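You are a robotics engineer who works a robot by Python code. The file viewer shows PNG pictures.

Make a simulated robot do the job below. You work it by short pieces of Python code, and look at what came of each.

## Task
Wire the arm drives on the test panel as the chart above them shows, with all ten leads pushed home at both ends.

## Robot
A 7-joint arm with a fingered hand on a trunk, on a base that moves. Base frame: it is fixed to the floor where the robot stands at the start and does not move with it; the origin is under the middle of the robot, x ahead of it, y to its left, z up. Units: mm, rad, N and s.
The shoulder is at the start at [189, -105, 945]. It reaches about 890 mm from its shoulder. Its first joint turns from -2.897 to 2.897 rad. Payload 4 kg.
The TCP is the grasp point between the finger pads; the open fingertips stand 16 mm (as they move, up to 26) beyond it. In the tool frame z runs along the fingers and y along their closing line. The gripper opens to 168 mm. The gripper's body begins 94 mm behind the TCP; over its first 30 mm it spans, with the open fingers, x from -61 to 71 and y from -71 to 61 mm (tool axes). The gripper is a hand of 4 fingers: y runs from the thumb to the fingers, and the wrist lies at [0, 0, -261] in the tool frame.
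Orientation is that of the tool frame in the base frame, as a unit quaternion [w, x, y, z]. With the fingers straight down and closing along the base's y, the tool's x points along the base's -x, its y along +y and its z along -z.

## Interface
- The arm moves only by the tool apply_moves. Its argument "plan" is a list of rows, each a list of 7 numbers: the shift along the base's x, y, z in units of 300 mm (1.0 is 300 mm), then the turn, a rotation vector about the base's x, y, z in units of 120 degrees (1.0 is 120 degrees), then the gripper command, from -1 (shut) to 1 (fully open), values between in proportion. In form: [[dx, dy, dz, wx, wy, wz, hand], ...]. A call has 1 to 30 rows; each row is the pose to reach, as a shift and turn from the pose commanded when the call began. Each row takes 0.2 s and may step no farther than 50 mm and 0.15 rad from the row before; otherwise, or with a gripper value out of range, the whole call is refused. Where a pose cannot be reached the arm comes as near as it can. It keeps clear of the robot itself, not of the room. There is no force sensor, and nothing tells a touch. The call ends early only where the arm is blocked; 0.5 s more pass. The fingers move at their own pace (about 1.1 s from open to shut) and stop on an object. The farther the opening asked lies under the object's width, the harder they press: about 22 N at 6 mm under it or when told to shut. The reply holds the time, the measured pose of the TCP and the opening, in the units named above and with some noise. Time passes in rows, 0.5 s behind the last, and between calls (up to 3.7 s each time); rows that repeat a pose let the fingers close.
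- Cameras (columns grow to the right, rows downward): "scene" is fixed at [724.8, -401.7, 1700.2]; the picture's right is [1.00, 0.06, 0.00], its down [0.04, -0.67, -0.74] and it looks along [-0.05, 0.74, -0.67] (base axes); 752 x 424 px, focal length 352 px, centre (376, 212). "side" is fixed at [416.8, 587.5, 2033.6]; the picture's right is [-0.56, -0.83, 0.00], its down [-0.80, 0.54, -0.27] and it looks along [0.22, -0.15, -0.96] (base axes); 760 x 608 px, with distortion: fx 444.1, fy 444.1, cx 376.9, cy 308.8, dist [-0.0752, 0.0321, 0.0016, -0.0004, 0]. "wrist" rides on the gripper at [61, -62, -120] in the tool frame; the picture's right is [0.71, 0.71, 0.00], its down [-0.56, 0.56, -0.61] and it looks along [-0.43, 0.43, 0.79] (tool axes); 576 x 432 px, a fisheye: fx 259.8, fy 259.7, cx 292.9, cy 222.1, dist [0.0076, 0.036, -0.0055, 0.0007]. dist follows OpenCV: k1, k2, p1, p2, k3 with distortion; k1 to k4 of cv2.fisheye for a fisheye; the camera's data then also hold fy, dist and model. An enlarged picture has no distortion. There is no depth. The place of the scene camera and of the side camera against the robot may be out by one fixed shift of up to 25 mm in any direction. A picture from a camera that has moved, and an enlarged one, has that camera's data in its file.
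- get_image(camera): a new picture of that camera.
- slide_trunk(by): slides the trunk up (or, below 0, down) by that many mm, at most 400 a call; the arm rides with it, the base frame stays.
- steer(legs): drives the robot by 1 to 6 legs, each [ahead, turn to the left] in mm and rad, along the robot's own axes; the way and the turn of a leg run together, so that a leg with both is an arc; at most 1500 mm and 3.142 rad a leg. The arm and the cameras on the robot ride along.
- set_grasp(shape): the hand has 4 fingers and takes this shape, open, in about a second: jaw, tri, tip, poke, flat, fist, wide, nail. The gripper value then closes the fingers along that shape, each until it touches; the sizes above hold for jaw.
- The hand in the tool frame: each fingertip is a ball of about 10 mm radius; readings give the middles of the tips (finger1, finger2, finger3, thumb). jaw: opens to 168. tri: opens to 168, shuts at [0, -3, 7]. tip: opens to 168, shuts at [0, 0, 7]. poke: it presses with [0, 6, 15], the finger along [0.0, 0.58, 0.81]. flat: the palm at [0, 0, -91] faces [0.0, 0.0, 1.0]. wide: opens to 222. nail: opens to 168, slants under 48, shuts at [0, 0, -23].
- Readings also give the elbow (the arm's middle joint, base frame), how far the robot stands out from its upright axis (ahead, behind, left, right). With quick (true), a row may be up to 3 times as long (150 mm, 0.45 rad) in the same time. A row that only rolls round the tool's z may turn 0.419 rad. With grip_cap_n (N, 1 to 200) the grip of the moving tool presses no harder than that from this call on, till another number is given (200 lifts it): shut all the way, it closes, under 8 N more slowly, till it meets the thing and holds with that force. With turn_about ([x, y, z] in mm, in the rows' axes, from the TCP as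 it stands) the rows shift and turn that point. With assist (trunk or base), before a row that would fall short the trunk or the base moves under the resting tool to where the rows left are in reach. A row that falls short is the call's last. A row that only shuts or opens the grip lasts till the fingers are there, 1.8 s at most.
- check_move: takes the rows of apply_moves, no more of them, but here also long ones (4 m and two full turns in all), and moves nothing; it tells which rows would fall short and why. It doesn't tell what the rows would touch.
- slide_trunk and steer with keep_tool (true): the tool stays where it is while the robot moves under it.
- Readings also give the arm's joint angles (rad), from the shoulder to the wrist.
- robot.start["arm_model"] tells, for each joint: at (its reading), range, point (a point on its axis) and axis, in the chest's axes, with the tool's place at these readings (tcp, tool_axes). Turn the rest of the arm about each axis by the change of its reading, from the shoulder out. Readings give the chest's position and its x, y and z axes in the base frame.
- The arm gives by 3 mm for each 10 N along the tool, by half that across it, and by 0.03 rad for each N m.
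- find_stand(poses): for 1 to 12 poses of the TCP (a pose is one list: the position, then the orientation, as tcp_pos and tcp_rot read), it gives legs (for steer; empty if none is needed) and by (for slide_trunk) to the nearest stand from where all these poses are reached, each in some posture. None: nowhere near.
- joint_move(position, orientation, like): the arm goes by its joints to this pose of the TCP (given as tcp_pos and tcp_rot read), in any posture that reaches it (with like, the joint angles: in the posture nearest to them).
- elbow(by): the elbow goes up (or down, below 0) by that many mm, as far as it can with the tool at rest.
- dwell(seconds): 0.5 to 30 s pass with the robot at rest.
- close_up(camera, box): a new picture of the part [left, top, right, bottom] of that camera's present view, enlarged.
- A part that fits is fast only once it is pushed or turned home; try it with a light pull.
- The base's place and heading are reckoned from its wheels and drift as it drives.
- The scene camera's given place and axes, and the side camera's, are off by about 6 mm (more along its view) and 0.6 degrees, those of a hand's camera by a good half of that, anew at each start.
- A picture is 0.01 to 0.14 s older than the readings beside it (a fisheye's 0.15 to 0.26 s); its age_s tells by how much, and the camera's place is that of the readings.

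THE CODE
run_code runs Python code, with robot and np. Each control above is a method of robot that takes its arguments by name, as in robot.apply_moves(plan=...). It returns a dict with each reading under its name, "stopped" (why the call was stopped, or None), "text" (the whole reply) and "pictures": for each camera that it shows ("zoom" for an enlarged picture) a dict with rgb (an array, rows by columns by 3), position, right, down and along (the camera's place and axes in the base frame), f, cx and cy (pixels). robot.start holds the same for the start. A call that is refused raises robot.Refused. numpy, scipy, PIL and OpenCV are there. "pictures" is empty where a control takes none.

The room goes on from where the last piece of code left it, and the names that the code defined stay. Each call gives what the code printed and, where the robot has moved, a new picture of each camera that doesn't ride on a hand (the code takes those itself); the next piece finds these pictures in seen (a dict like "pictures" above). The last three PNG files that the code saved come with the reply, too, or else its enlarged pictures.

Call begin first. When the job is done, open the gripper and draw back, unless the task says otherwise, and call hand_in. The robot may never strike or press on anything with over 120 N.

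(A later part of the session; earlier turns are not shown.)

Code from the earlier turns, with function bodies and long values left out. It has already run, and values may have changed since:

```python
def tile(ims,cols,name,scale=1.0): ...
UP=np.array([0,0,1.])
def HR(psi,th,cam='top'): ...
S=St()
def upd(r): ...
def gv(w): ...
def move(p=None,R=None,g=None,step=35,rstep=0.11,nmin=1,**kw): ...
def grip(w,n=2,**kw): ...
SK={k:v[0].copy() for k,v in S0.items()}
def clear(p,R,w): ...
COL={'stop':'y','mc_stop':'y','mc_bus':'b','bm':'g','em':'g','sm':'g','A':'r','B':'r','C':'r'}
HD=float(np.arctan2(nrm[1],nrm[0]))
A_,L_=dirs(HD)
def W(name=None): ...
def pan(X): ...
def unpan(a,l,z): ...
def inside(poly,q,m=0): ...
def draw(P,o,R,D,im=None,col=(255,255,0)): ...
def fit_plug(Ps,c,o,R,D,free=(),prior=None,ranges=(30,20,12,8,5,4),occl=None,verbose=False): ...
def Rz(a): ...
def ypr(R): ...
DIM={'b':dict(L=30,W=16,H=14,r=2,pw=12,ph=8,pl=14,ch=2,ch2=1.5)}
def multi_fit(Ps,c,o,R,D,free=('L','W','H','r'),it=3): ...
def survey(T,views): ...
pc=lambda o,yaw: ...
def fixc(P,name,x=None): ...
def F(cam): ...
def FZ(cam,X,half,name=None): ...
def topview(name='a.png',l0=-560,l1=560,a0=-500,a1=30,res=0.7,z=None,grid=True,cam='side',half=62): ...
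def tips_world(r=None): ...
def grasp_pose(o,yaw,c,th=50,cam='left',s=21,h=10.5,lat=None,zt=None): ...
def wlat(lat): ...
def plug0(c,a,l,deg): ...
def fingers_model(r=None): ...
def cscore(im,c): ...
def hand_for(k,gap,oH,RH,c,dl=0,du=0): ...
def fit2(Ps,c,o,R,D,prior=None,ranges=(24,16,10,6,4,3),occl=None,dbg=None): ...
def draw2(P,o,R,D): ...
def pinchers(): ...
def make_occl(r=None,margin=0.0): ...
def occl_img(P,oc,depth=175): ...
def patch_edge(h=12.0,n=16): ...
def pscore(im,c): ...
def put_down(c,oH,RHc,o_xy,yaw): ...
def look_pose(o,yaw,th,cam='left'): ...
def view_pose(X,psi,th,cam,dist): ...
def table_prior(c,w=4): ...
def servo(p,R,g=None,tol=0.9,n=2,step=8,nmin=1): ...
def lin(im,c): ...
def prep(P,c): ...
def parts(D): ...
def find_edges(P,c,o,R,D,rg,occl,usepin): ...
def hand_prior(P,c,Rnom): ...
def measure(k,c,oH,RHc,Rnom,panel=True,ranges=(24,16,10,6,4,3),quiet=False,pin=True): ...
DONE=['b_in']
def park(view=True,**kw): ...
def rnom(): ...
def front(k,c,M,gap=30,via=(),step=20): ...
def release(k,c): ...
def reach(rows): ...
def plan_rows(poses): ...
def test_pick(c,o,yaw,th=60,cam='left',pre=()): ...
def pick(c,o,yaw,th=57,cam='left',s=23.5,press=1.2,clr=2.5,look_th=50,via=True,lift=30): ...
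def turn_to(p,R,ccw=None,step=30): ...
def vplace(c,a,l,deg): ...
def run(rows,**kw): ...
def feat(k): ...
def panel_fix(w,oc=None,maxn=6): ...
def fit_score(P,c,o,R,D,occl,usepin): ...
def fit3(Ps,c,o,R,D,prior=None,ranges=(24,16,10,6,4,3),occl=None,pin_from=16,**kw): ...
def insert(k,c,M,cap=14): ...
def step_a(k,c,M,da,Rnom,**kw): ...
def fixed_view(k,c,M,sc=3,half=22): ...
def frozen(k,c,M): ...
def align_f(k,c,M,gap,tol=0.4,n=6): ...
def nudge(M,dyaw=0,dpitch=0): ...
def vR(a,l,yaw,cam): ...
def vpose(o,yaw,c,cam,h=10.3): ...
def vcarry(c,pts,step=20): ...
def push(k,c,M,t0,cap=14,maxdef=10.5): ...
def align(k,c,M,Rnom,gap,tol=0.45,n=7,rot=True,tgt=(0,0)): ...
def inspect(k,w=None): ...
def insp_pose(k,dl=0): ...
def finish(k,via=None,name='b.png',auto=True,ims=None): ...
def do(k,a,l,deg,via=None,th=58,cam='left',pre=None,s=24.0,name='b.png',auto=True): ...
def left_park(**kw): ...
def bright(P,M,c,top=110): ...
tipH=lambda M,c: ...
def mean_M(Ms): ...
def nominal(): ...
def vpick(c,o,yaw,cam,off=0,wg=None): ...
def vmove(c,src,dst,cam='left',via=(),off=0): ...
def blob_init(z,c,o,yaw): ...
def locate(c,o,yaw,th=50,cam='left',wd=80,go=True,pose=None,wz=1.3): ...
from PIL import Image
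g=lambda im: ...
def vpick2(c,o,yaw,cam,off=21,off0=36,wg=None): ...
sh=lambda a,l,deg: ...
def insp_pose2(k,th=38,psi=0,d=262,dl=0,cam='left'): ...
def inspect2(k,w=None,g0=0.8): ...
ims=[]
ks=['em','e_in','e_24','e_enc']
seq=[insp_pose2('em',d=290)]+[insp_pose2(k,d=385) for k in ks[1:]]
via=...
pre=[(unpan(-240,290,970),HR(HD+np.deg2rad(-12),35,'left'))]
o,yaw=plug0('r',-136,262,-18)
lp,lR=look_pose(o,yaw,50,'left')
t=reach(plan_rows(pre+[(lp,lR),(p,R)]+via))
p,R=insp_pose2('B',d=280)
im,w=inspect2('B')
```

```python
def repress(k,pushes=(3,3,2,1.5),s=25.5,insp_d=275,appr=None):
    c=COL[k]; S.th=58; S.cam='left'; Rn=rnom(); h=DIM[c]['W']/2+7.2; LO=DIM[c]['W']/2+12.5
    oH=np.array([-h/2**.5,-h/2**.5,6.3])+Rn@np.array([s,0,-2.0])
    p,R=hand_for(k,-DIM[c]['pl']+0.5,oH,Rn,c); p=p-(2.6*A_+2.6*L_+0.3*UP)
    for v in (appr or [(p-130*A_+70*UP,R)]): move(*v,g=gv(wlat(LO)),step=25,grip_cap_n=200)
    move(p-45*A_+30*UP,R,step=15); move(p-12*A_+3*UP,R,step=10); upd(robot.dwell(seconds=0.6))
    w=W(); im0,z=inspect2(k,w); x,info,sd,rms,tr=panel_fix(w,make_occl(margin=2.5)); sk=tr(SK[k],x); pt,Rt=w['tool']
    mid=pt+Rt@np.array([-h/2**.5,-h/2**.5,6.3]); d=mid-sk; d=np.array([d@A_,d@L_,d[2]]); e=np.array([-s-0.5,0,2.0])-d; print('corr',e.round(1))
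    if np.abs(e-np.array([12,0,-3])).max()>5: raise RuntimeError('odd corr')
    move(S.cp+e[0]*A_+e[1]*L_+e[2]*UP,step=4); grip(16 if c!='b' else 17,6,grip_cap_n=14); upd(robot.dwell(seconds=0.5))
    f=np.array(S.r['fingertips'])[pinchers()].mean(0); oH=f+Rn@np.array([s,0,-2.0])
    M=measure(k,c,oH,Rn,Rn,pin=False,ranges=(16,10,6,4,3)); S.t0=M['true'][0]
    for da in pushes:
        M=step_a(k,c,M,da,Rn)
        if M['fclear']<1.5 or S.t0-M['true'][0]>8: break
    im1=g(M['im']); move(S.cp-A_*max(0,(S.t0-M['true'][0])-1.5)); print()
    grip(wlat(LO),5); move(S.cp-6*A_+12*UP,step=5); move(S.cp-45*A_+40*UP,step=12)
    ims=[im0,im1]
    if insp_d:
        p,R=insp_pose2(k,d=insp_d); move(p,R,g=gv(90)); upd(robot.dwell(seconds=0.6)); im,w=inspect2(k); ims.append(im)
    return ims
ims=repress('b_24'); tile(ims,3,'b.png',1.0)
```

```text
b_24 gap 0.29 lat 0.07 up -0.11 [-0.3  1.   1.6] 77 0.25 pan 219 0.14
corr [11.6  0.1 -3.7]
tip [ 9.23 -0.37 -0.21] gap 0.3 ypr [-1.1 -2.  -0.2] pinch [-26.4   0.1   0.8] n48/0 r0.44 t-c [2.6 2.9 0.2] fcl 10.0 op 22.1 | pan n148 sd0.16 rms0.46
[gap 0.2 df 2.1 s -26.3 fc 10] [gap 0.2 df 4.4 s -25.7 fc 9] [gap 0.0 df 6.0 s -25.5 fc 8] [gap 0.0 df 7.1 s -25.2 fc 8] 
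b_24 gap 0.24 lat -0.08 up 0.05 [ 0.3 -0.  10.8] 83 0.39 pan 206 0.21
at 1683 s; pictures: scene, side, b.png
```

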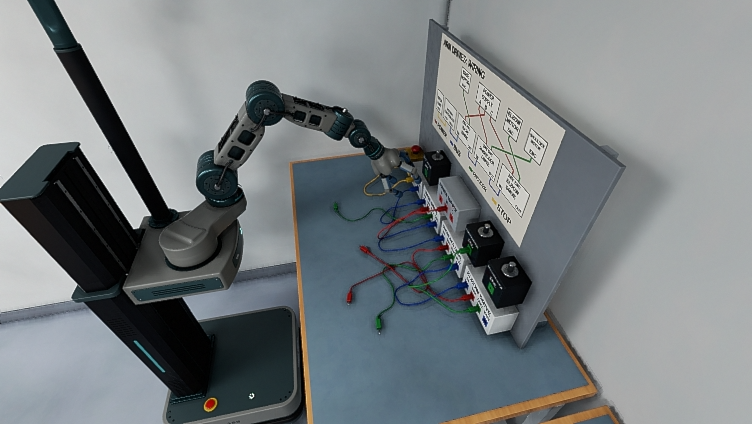

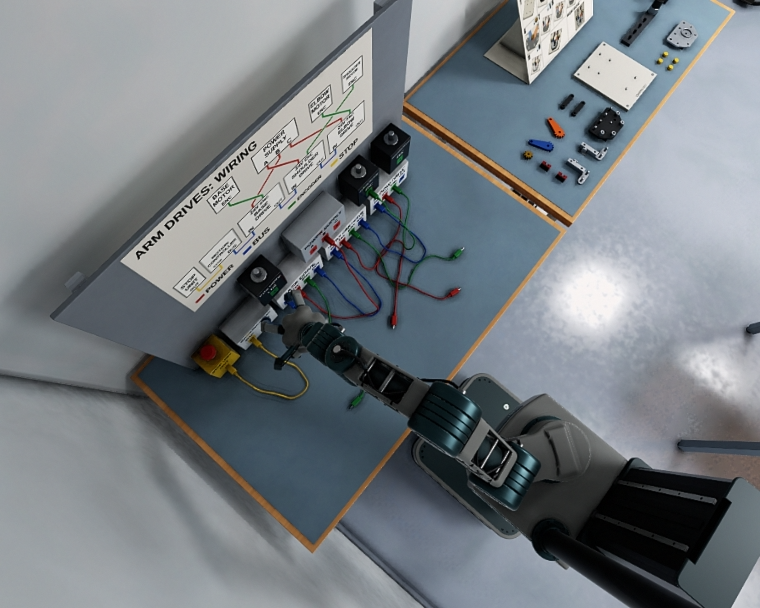

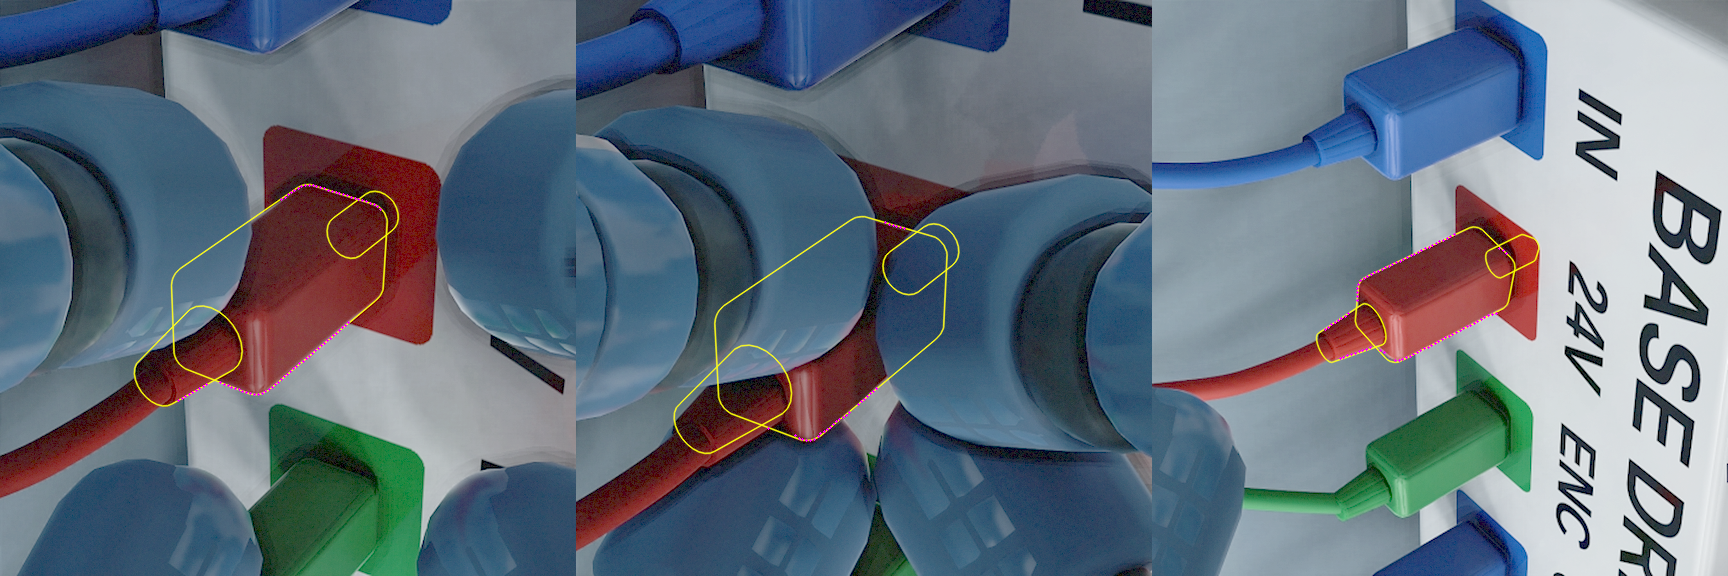

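```python
def close_look(k,back=28,up=16):
    c=COL[k]; S.th=58; S.cam='left'; Rn=rnom(); h=DIM[c]['W']/2+7.2
    oH=np.array([-h/2**.5,-h/2**.5,6.3])+Rn@np.array([25.5,0,-2.0])
    p,R=hand_for(k,-DIM[c]['pl']+0.5,oH,Rn,c); p=p-(2.6*A_+2.6*L_+0.3*UP)
    far=p-200*A_+70*UP
    move(far,R,g=gv(wlat(21)),step=30); move(p-70*A_+35*UP,R,step=20); move(p-back*A_+up*UP,R,step=12); upd(robot.dwell(seconds=0.6))
    im,z=inspect2(k); move(p-70*A_+35*UP,R,step=15); move(far,R,step=30); return im
move(S.cp-150*A_+20*UP,g=gv(50))
ims=[close_look(k) for k in ['s_24','s_enc','e_24']]; tile(ims,3,'b.png',1.0)
```

```text
s_24 gap 0.48 lat 0.07 up -0.11 [-0.4  1.5  1.7] 58 0.49 pan 198 0.16
s_enc gap 0.86 lat 0.01 up -0.03 [ 0.2  0.1 -6.2] 51 0.32 pan 272 0.14
e_24 gap 1.10 lat 0.05 up -0.07 [-0.   0.6  0.4] 45 0.39 pan 235 0.14
at 1708 s; pictures: scene, side, b.png
```

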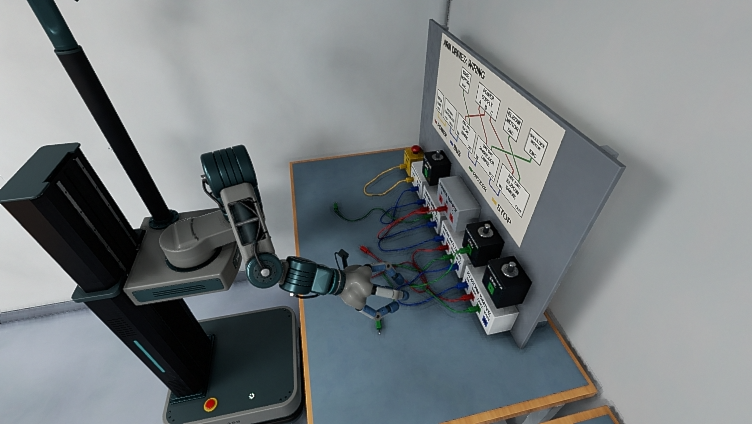

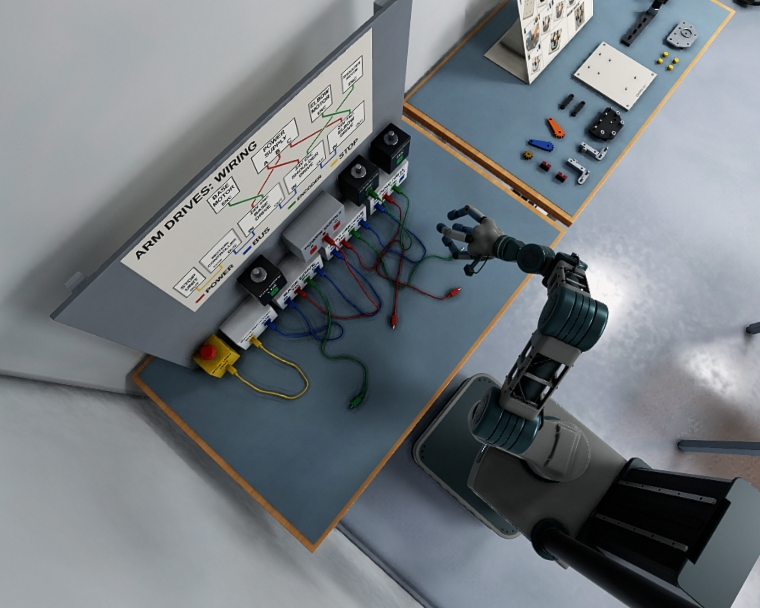

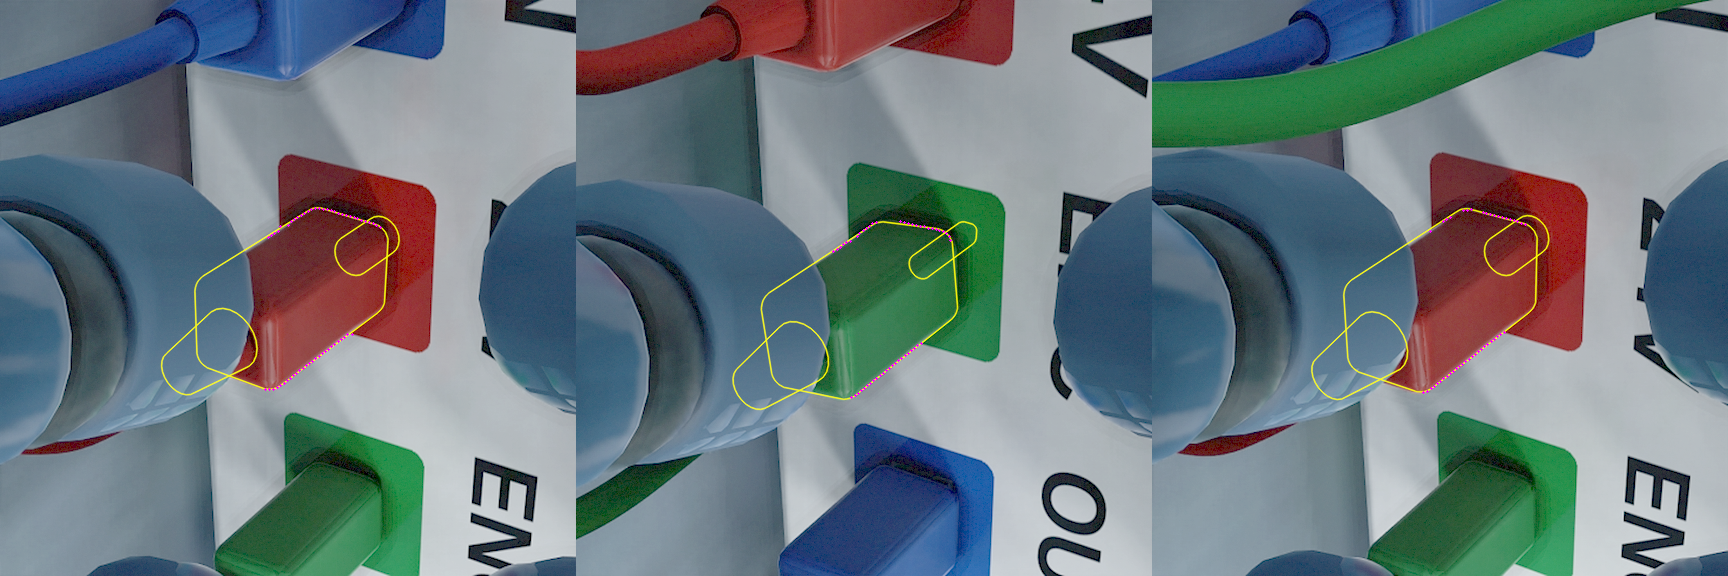

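```python
ims=[]
for k in ['e_24','s_enc','s_24']:
    c=COL[k]; R=HR(HD,58,'left'); far=unpan(-225,pan(SK[k])[1]-2,945)
    im=repress(k,insp_d=0,appr=[(far,R),(far+100*A_-15*UP,R)]); 
    move(S.cp+23*A_-36*UP,step=12,g=gv(wlat(21))); upd(robot.dwell(seconds=0.6)); im2,z=inspect2(k); ims+=im+[im2]
    move(S.cp-42*A_+20*UP,step=15); move(far,R,step=30)
tile(ims,3,'b.png',0.8)
```

```text
e_24 gap 1.12 lat 0.19 up -0.15 [ 0.8  1.1 -0.4] 62 0.29 pan 194 0.14
corr [13.4 -0.3 -3.3]
tip [9.16 0.   0.4 ] gap 0.3 ypr [-0.3 -2.2 -0.2] pinch [-26.6   0.1   0.9] n26/0 r0.43 t-c [1.  3.5 0.5] fcl 10.6 op 20.0 | pan n116 sd0.19 rms0.43
[gap 0.8 df 2.7 s -25.4 fc 10] [gap 1.0 df 5.1 s -24.7 fc 10] [gap 0.8 df 6.6 s -24.4 fc 10] [gap 0.9 df 7.9 s -24.1 fc 8] 
e_24 gap 0.80 lat -0.04 up 0.07 [ 1.6 -0.9  1.9] 46 0.24 pan 244 0.13
s_enc gap 0.37 lat 0.01 up -0.01 [ 0.6  0.3 -0.6] 82 0.25 pan 230 0.11
corr [11.4 -0.3 -4.1]
tip [12.61  0.32 -0.21] gap 1.3 ypr [-1.  -3.3 -0. ] pinch [-25.5   0.2   0. ] n39/0 r0.28 t-c [2.4 3.5 0.6] fcl 11.6 op 20.2 | pan n217 sd0.12 rms0.48
[gap 0.7 df 2.6 s -25.7 fc 9] [gap 0.6 df 5.0 s -25.3 fc 9] [gap 0.6 df 6.7 s -25.0 fc 8] [gap 0.2 df 7.7 s -25.4 fc 9] 
s_enc gap 0.34 lat -0.04 up 0.02 [ 0.6 -0.5 -2.2] 58 0.27 pan 280 0.13
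s_24 gap 0.44 lat 0.09 up -0.13 [-0.2  1.4  2.5] 80 0.31 pan 187 0.12
corr [11.8 -0.  -3. ]
tip [10.36 -0.08  0.54] gap -0.9 ypr [-1.1 -1.2 -0.2] pinch [-26.6   0.1   1.8] n18/0 r0.61 t-c [2.8 3.5 0.6] fcl 10.9 op 20.1 | pan n183 sd0.14 rms0.31
[gap -0.1 df 2.5 s -25.3 fc 11] [gap -0.7 df 5.1 s -25.6 fc 9] [gap -0.1 df 6.6 s -24.5 fc 8] [gap -0.7 df 7.7 s -24.8 fc 7] 
s_24 gap 0.26 lat -0.01 up -0.02 [ 0.3 -0.2  1.7] 50 0.27 pan 197 0.16
at 1777 s; pictures: scene, side, b.png
```

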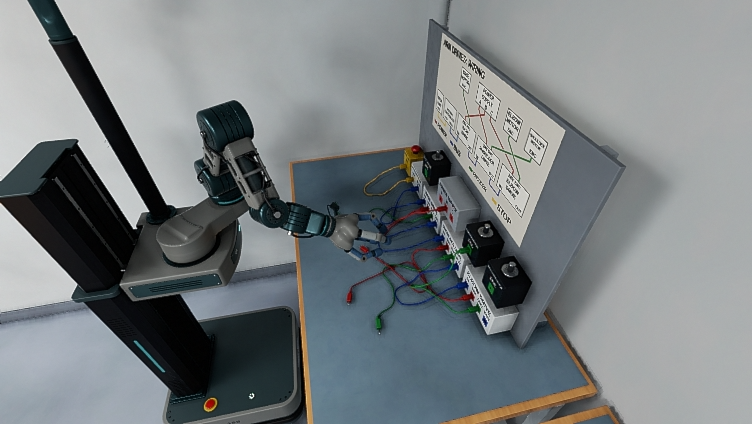

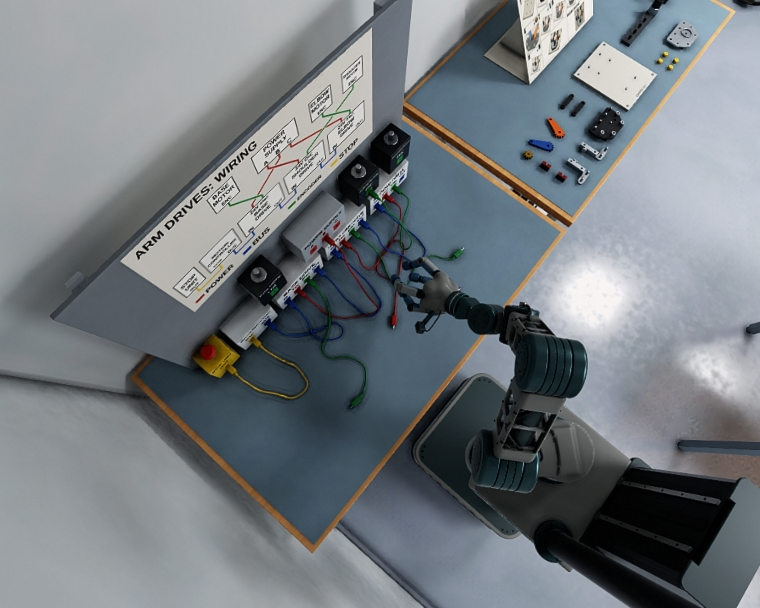

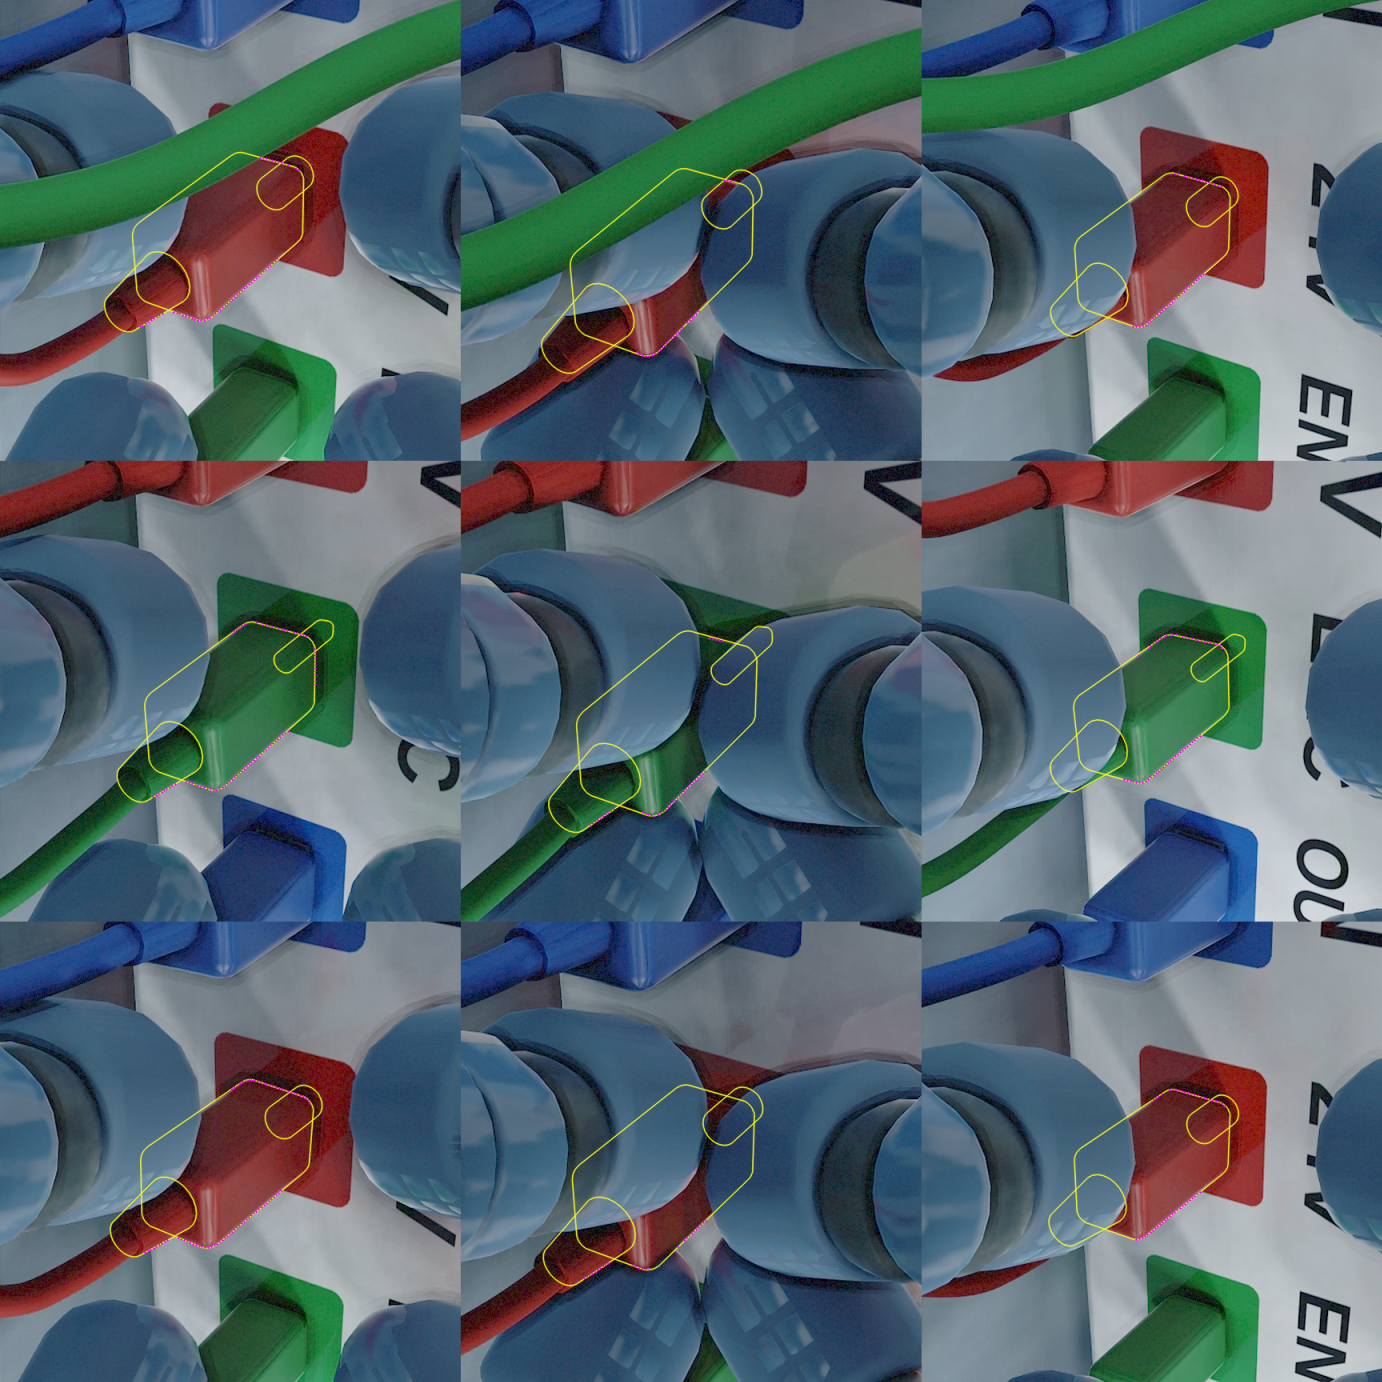

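```python
via=[(unpan(-290,300,920),HR(HD+np.deg2rad(60),58,'left')),(unpan(-240,280,1000),HR(HD+np.deg2rad(25),58,'left')),(unpan(-130,205,1010),HR(HD,58,'left'))]
pre=[(unpan(-300,60,1000),HR(HD+np.deg2rad(20),45,'left')),(unpan(-340,220,980),HR(HD+np.deg2rad(65),35,'left'))]
o,yaw=plug0('g',-320,270,87); lp,lR=look_pose(o,yaw,50,'left'); p,R=grasp_pose(o,yaw,'g',th=58,cam='left')
t=reach(plan_rows(pre+[(lp,lR),(p,R)]+via)); print(t[:300])
if 'every row' in t:
    ok=do('bm',-320,270,87,via=via,pre=pre,s=25.5,th=58); print(ok,DONE)
```

```text
every row is in reach
every row is in reach [ -2.5 268.4] [ 31.1 280.3]
located [-318.5  284.8  824.1] moved [ 0.6  1.  -0.4] [86.4  0.1 -0.1] 149 18 0.32
located [-317.9  285.4  824.8] moved [0.4 0.8 0.3] [86.4  0.2 -0.1] 83 9 0.32
  corr [-2.3 -1.2 -0.4]
located [-317.9  287.2  824.8] moved [-0.6  1.7 -0. ] [86.5  0.2  0. ] 82 13 0.32
  corr [ 1.1 -1.4 -1.2]
  down [12.9 11.9] [-0.6  1.   4.2]
  held: pinch [-23.3   0.    3.1] ypr in hand [ 4.1 -1.1  0.1] 99 22 0.39 21.7 [[17.4, -0.6, 5.0], [0.0, 17.8, 3.9], [-21.4, 0.1, 7.3], [-0.5, -18.7, 7.7]]
tip [-18.25   4.07   2.12] gap 32.1 ypr [ 2.  -0.8  2.7] pinch [-22.9   0.    2.6] n92/21 r0.4 t-c [2.1 1.9 1.7] fcl 33.7 op 22.1 | pan n256 sd0.15 rms0.29
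aligned [-8.6  0.6 -0.4] ypr [0.7 0.  2.3] pinch [-22.8   0.    2.6] 88 23 0.38 it 1
aligned [-2.5  0.  -0.2] ypr [0.8 0.1 1.2] pinch [-22.8   0.    2.8] 78 23 0.36 it 2
[gap 13.5 df 0.7 s -23.4 fc 14] [gap 9.0 df 0.8 s -24.9 fc 18] [gap 7.4 df 0.2 s -22.9 fc 16] [gap 6.9 df 1.8 s -22.0 fc 14] [gap 6.2 df 3.8 s -21.7 fc 13] [gap 5.0 df 5.6 s -21.6 fc 11] [gap 1.3 df 3.8 s -21.5 fc 9] [gap -1.3 df 6.2 s -23.6 fc 9] [gap -1.2 df 7.9 s -23.8 fc 8] [gap 1.3 df -0.6 s -22.6 fc 9] 
  pull 0.6 gap -1.2 -> 1.3
bm True
True ['b_in', 'mc_bus', 'mc_stop', 'stop', 'e_24', 'e_in', 's_out', 'e_enc', 'em', 's_enc', 's_24', 'b_24', 'b_enc', 'b_out', 's_in', 'B', 'bm']
at 1821 s; pictures: scene, side, b.png
```

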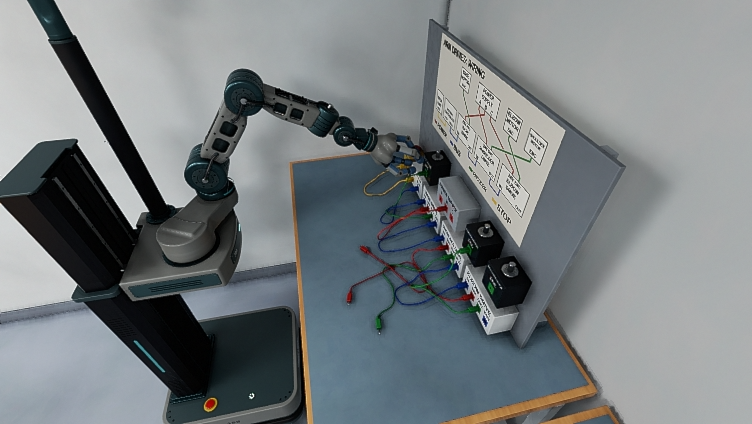

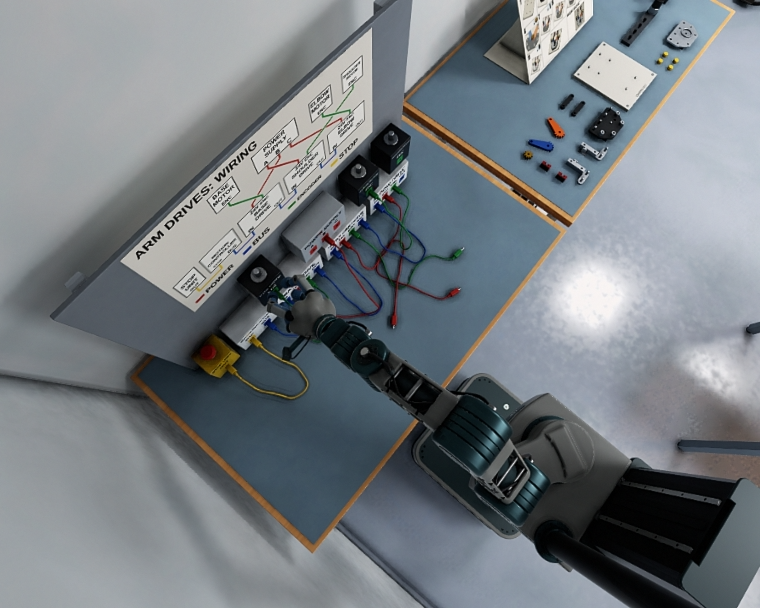

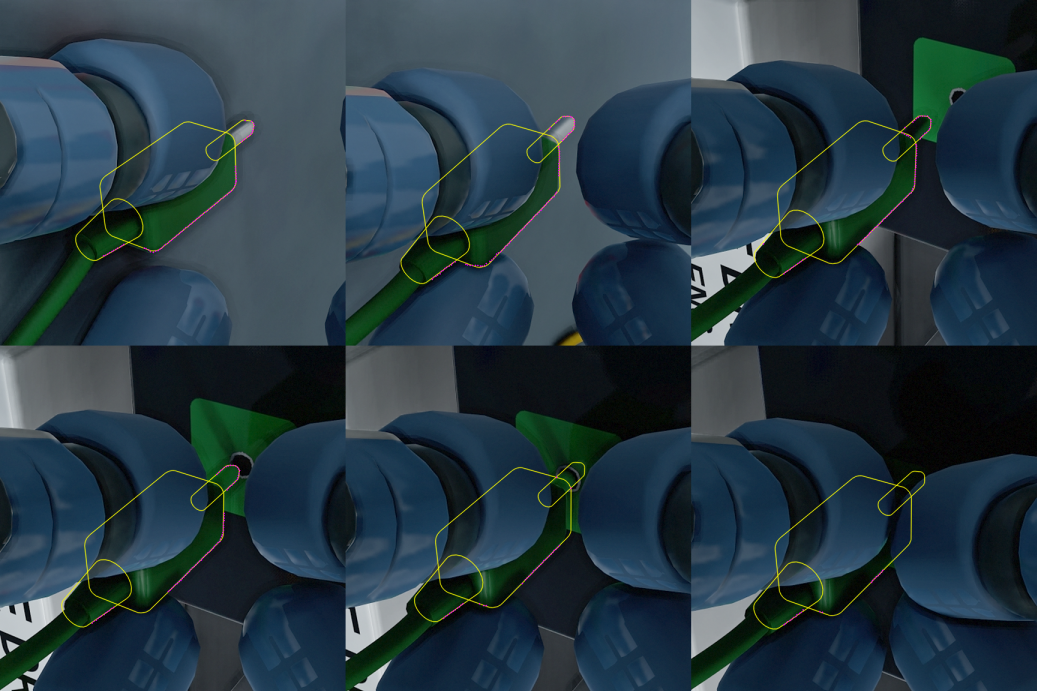

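```python
move(S.cp-20*A_+UP*25,g=gv(40))
p,R=insp_pose2('bm',d=280); move(p,R,g=gv(90)); upd(robot.dwell(seconds=0.6)); im,w=inspect2('bm'); Image.fromarray(im).save('b.png')
ps=[(unpan(-260,250,1060),HR(HD,30,'left')),(unpan(-290,60,1010),HR(HD+np.deg2rad(70),0,'left')),(unpan(-280,40,1000),HR(HD+np.deg2rad(123),0,'left'))]
t=reach(plan_rows(ps+[(unpan(-256,33,835),HR(HD+np.deg2rad(123),0,'left')),(unpan(-250,38,835),HR(HD+np.deg2rad(90),0,'left'))])); print(t[:300])
if 'every row' in t:
    for v in ps: move(*v,g=gv(60))
    res,ims=vmove('r',(-256,33,123),(-250,40,90),cam='left')
    move(S.cp+UP*130-30*A_,step=30)
    left_park(l0=-400,l1=350,res=0.5)
```

```text
bm gap 0.10 lat -0.06 up 0.01 [0.4 0.2 7.4] 82 0.39 pan 35 0.62
every row is in reach
located [-263.3   43.8  824.1] moved [ 0.6 -0.8 -0.4] [125.   -0.1  -0.2] 203 38 0.27
  vheld 21.4 [[22.0, 0.2, 5.8], [-0.2, 18.8, 6.3], [-19.8, -0.8, 6.1], [0.1, -18.6, 5.9]]
at 1850 s; pictures: scene, side, b.png, a.png
```

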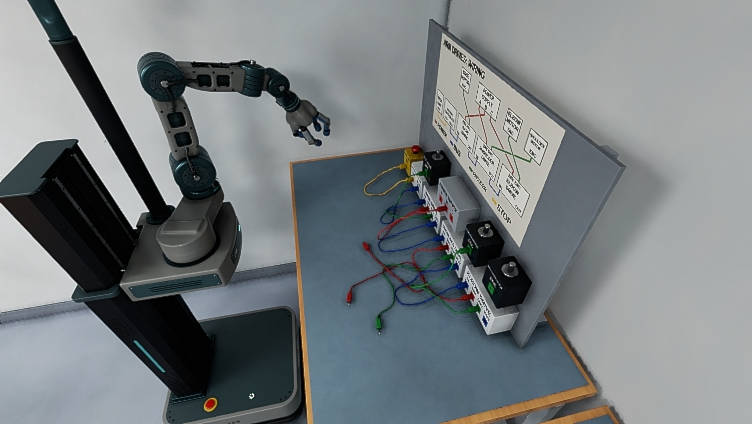

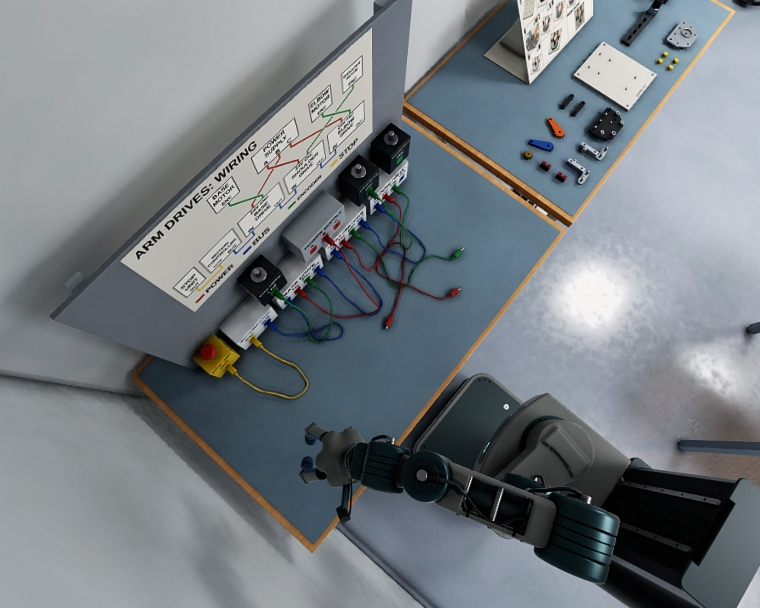

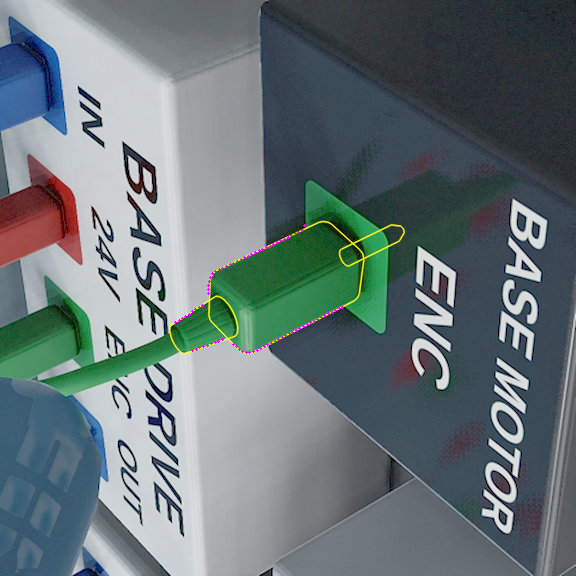

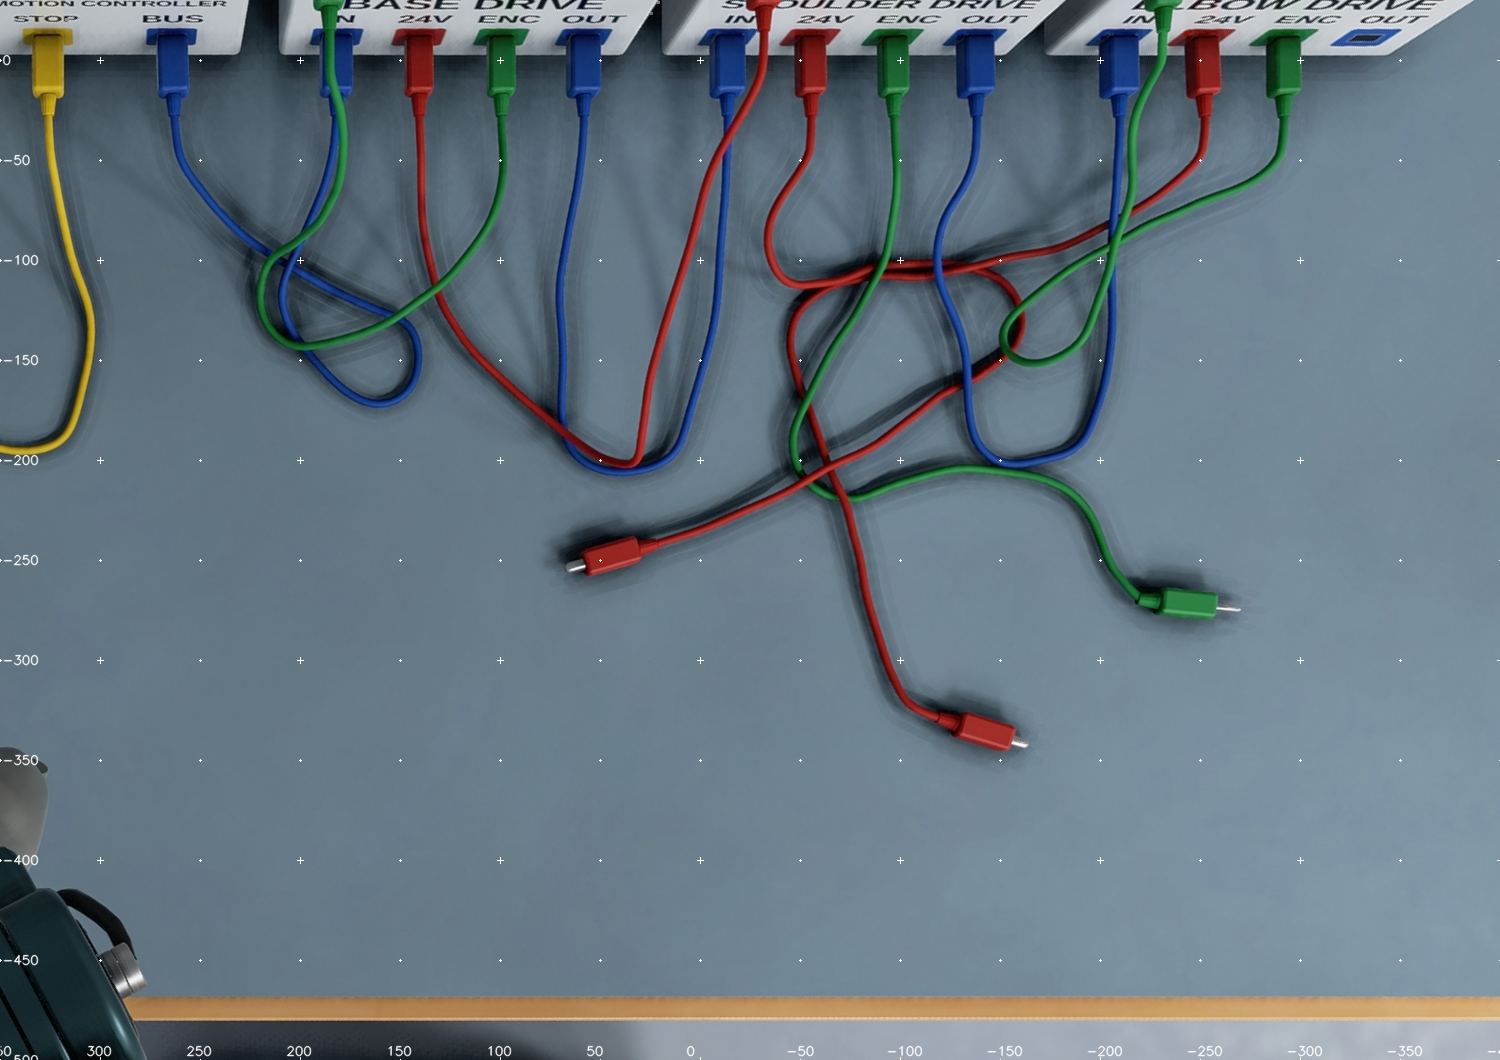

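```python
via=[(unpan(-250,55,920),HR(HD+np.deg2rad(80),58,'left')),(unpan(-230,65,990),HR(HD+np.deg2rad(40),58,'left')),(unpan(-130,60,1010),HR(HD+np.deg2rad(8),58,'left'))]
pre=[(unpan(-330,100,1020),HR(HD+np.deg2rad(60),35,'left')),(unpan(-300,20,980),HR(HD+np.deg2rad(90),40,'left'))]
o,yaw=plug0('r',-248,44,106); lp,lR=look_pose(o,yaw,50,'left'); p,R=grasp_pose(o,yaw,'r',th=57,cam='left')
t=reach(plan_rows(pre+[(lp+50*UP,lR),(lp,lR),(p,R)]+via)); print(t[:400]); print(np.round(clear(p,R,36),1),np.round(clear(lp,lR,80),1),pan(p-261*R[:,2]).round())
Image.fromarray(np.zeros((8,8,3),np.uint8)).save('z.png')
```

```text
would fall short: row 4, 5, 6 (row 4: joint 5 at its end (1 is at the shoulder); short by 21.0 mm and 0.105 rad; another posture of the arm reaches the last pose; with assist the robot looks for a place from which the rows are in reach)
[ -2.5 126.7] [ 31.1 135.2] [-187. -170.  988.]
at 1850 s; pictures: scene, side, z.png
```

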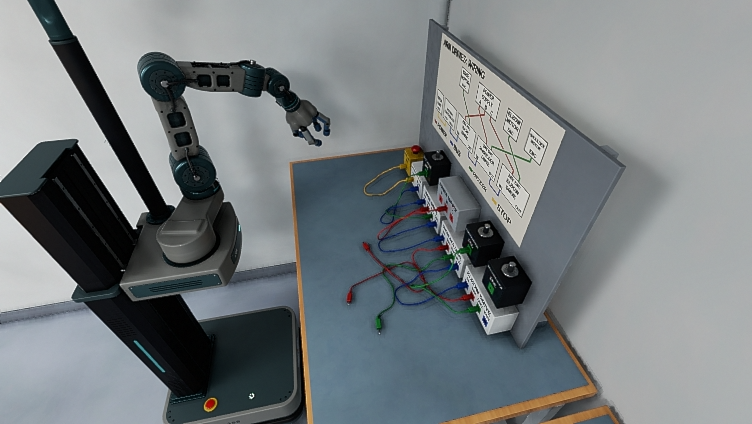

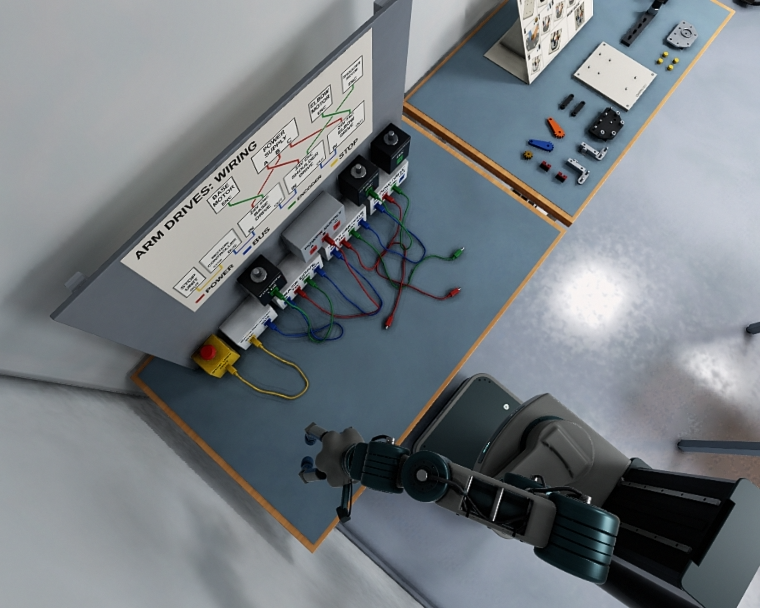

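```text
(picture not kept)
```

```python
for dg in (70,80,90,98):
    o,yaw=plug0('r',-250,30,dg); lp,lR=look_pose(o,yaw,50,'left'); p,R=grasp_pose(o,yaw,'r',th=57,cam='left')
    print(dg,reach(plan_rows([(unpan(-330,100,1020),HR(HD+np.deg2rad(55),35,'left')),(lp+50*UP,lR),(lp,lR),(p,R)]))[:110])
move(unpan(-290,50,1000),HR(HD+np.deg2rad(100),0,'left'),g=gv(60))
res,ims=vmove('r',(-248,44,106),(-254,22,50),cam='left',via=[(-272,20,20,90),(-275,10,15,60)])
move(S.cp+UP*130-30*A_,step=30)
left_park(l0=-400,l1=350,res=0.5)
```

```text
70 every row is in reach
80 every row is in reach
90 every row is in reach
98 would fall short: row 4 (row 4: joint 5 at its end (1 is at the shoulder); short by 5.0 mm and 0.035 rad; anot
located [-251.6   57.3  824.6] moved [ 0.3 -0.   0.1] [105.7  -0.3  -0.1] 201 36 0.28
  vheld 23.2 [[20.5, 0.2, 6.2], [0.4, 17.8, 5.7], [-20.3, 0.4, 5.8], [-0.4, -19.2, 6.3]]
at 1875 s; pictures: scene, side, a.png
```

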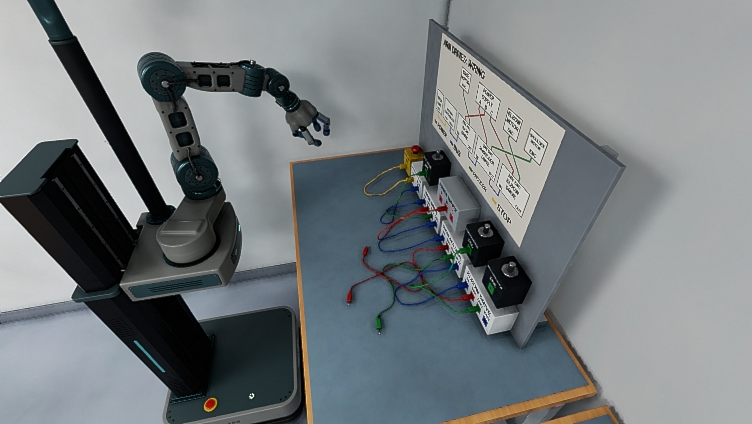

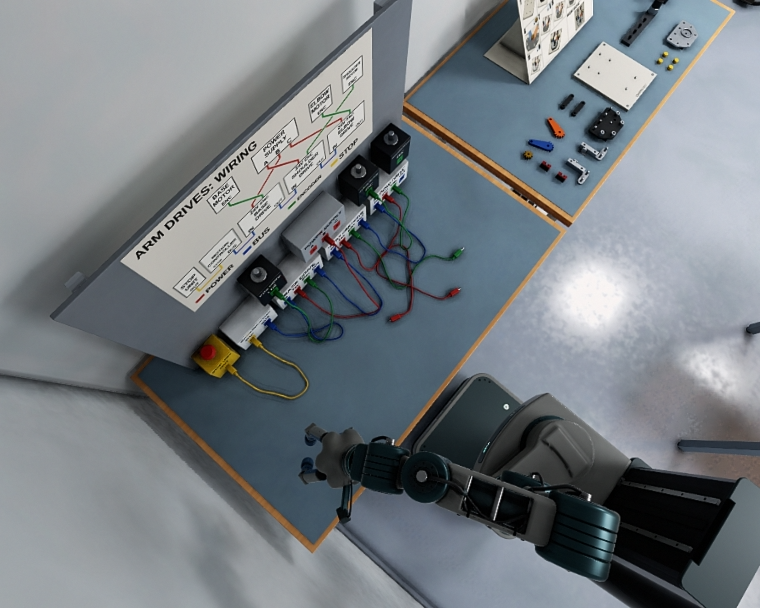

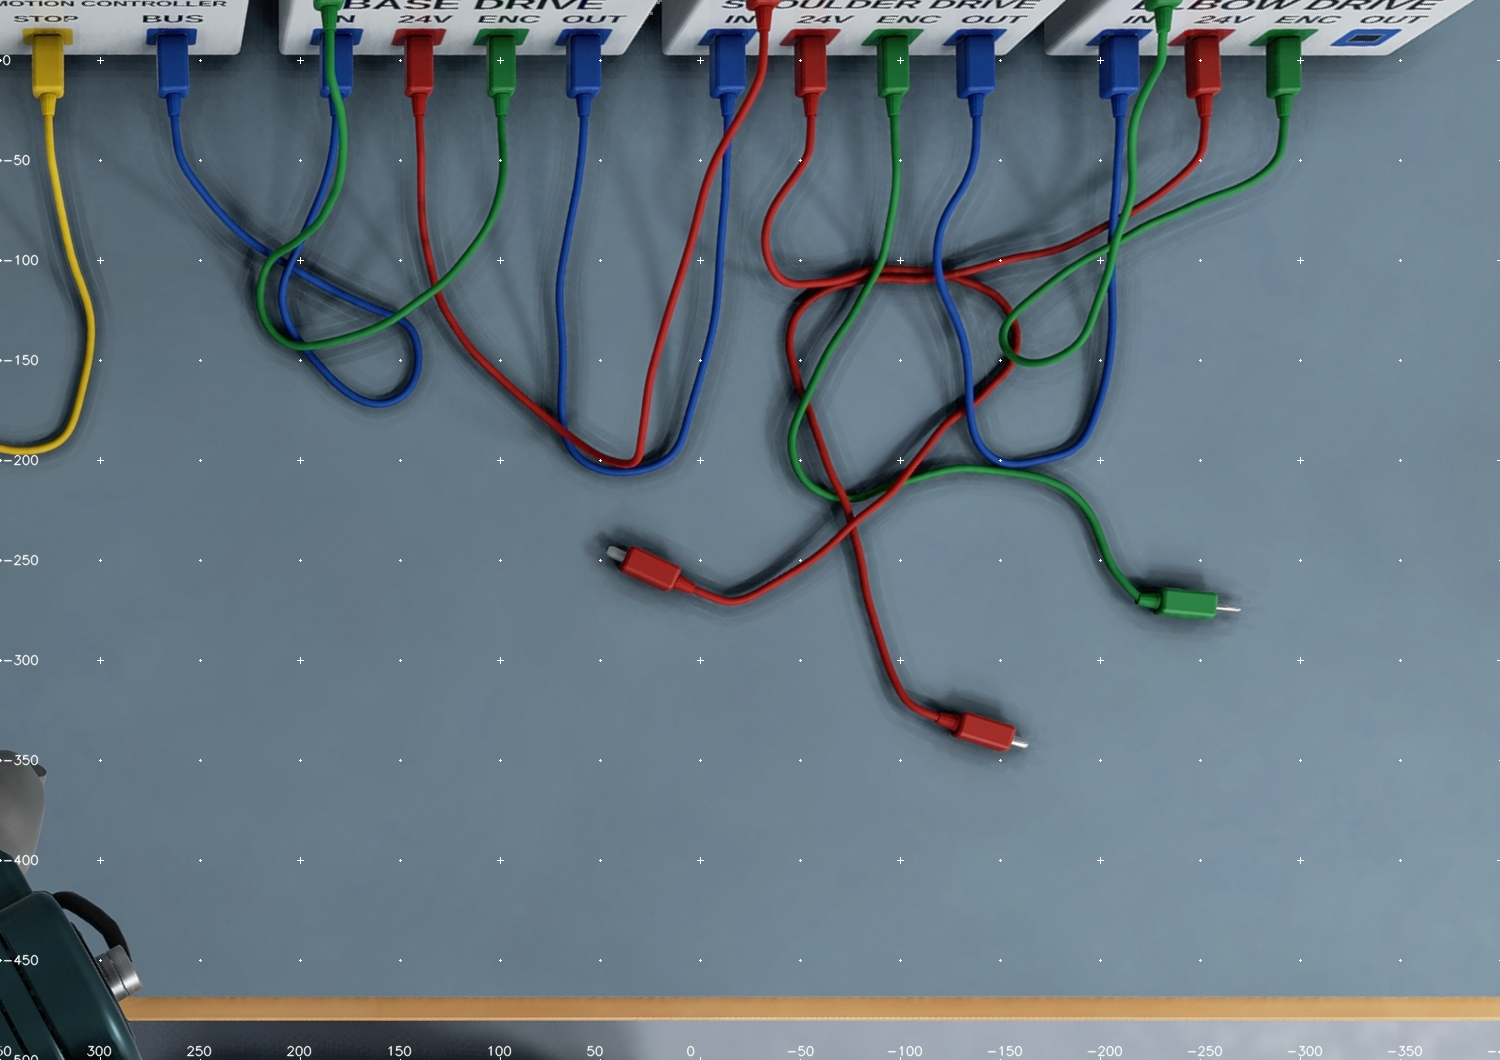

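```python
via=[(unpan(-250,35,920),HR(HD+np.deg2rad(55),58,'left')),(unpan(-220,55,995),HR(HD+np.deg2rad(30),58,'left')),(unpan(-130,58,1012),HR(HD+np.deg2rad(8),58,'left'))]
pre=[(unpan(-330,60,1000),HR(HD+np.deg2rad(55),35,'left'))]
o,yaw=plug0('r',-254,24,65); lp,lR=look_pose(o,yaw,50,'left'); p,R=grasp_pose(o,yaw,'r',th=58,cam='left')
t=reach(plan_rows(pre+[(lp+50*UP,lR),(lp,lR),(p,R)]+via)); print(t[:400])
if 'every row' in t:
    ok=do('A',-254,24,65,via=via,pre=pre,s=26,th=58); print(ok,DONE)
```

```text
every row is in reach
every row is in reach [ -2.5 213.1] [ 31.1 232.2]
located [-247.3   39.8  824.3] moved [-0.2  3.2 -0.2] [65.6  0.1 -0.2] 148 15 0.3
located [-245.7   40.   825. ] moved [1.6 0.6 0.5] [65.7  0.5 -0. ] 81 5 0.35
  corr [-0.6 -1.8 -0.5]
located [-249.4   38.6  824.4] moved [-3.2 -2.3 -0.5] [65.1 -0.4 -0.1] 100 14 0.38
  corr [-2.1  1.5  2.4]
  down [12.9 12.8] [ 0.1 -0.1  2.1]
  held: pinch [-27.1  -0.1   4.2] ypr in hand [-4.2 -4.5  0.2] 48 9 0.6 20.5 [[12.6, -0.3, 2.8], [0.2, 12.1, 3.0], [-20.4, 0.3, 5.7], [-0.7, -18.0, 5.8]]
tip [-15.66   2.3   -0.57] gap 25.2 ypr [ 0.  -0.3  0.4] pinch [-24.3  -0.1   4.3] n49/9 r0.31 t-c [1.9 1.8 0.6] fcl 31.3 op 20.5 | pan n247 sd0.17 rms0.24
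check before inserting
False ['b_in', 'mc_bus', 'mc_stop', 'stop', 'e_24', 'e_in', 's_out', 'e_enc', 'em', 's_enc', 's_24', 'b_24', 'b_enc', 'b_out', 's_in', 'B', 'bm']
at 1897 s; pictures: scene, side, b.png
```

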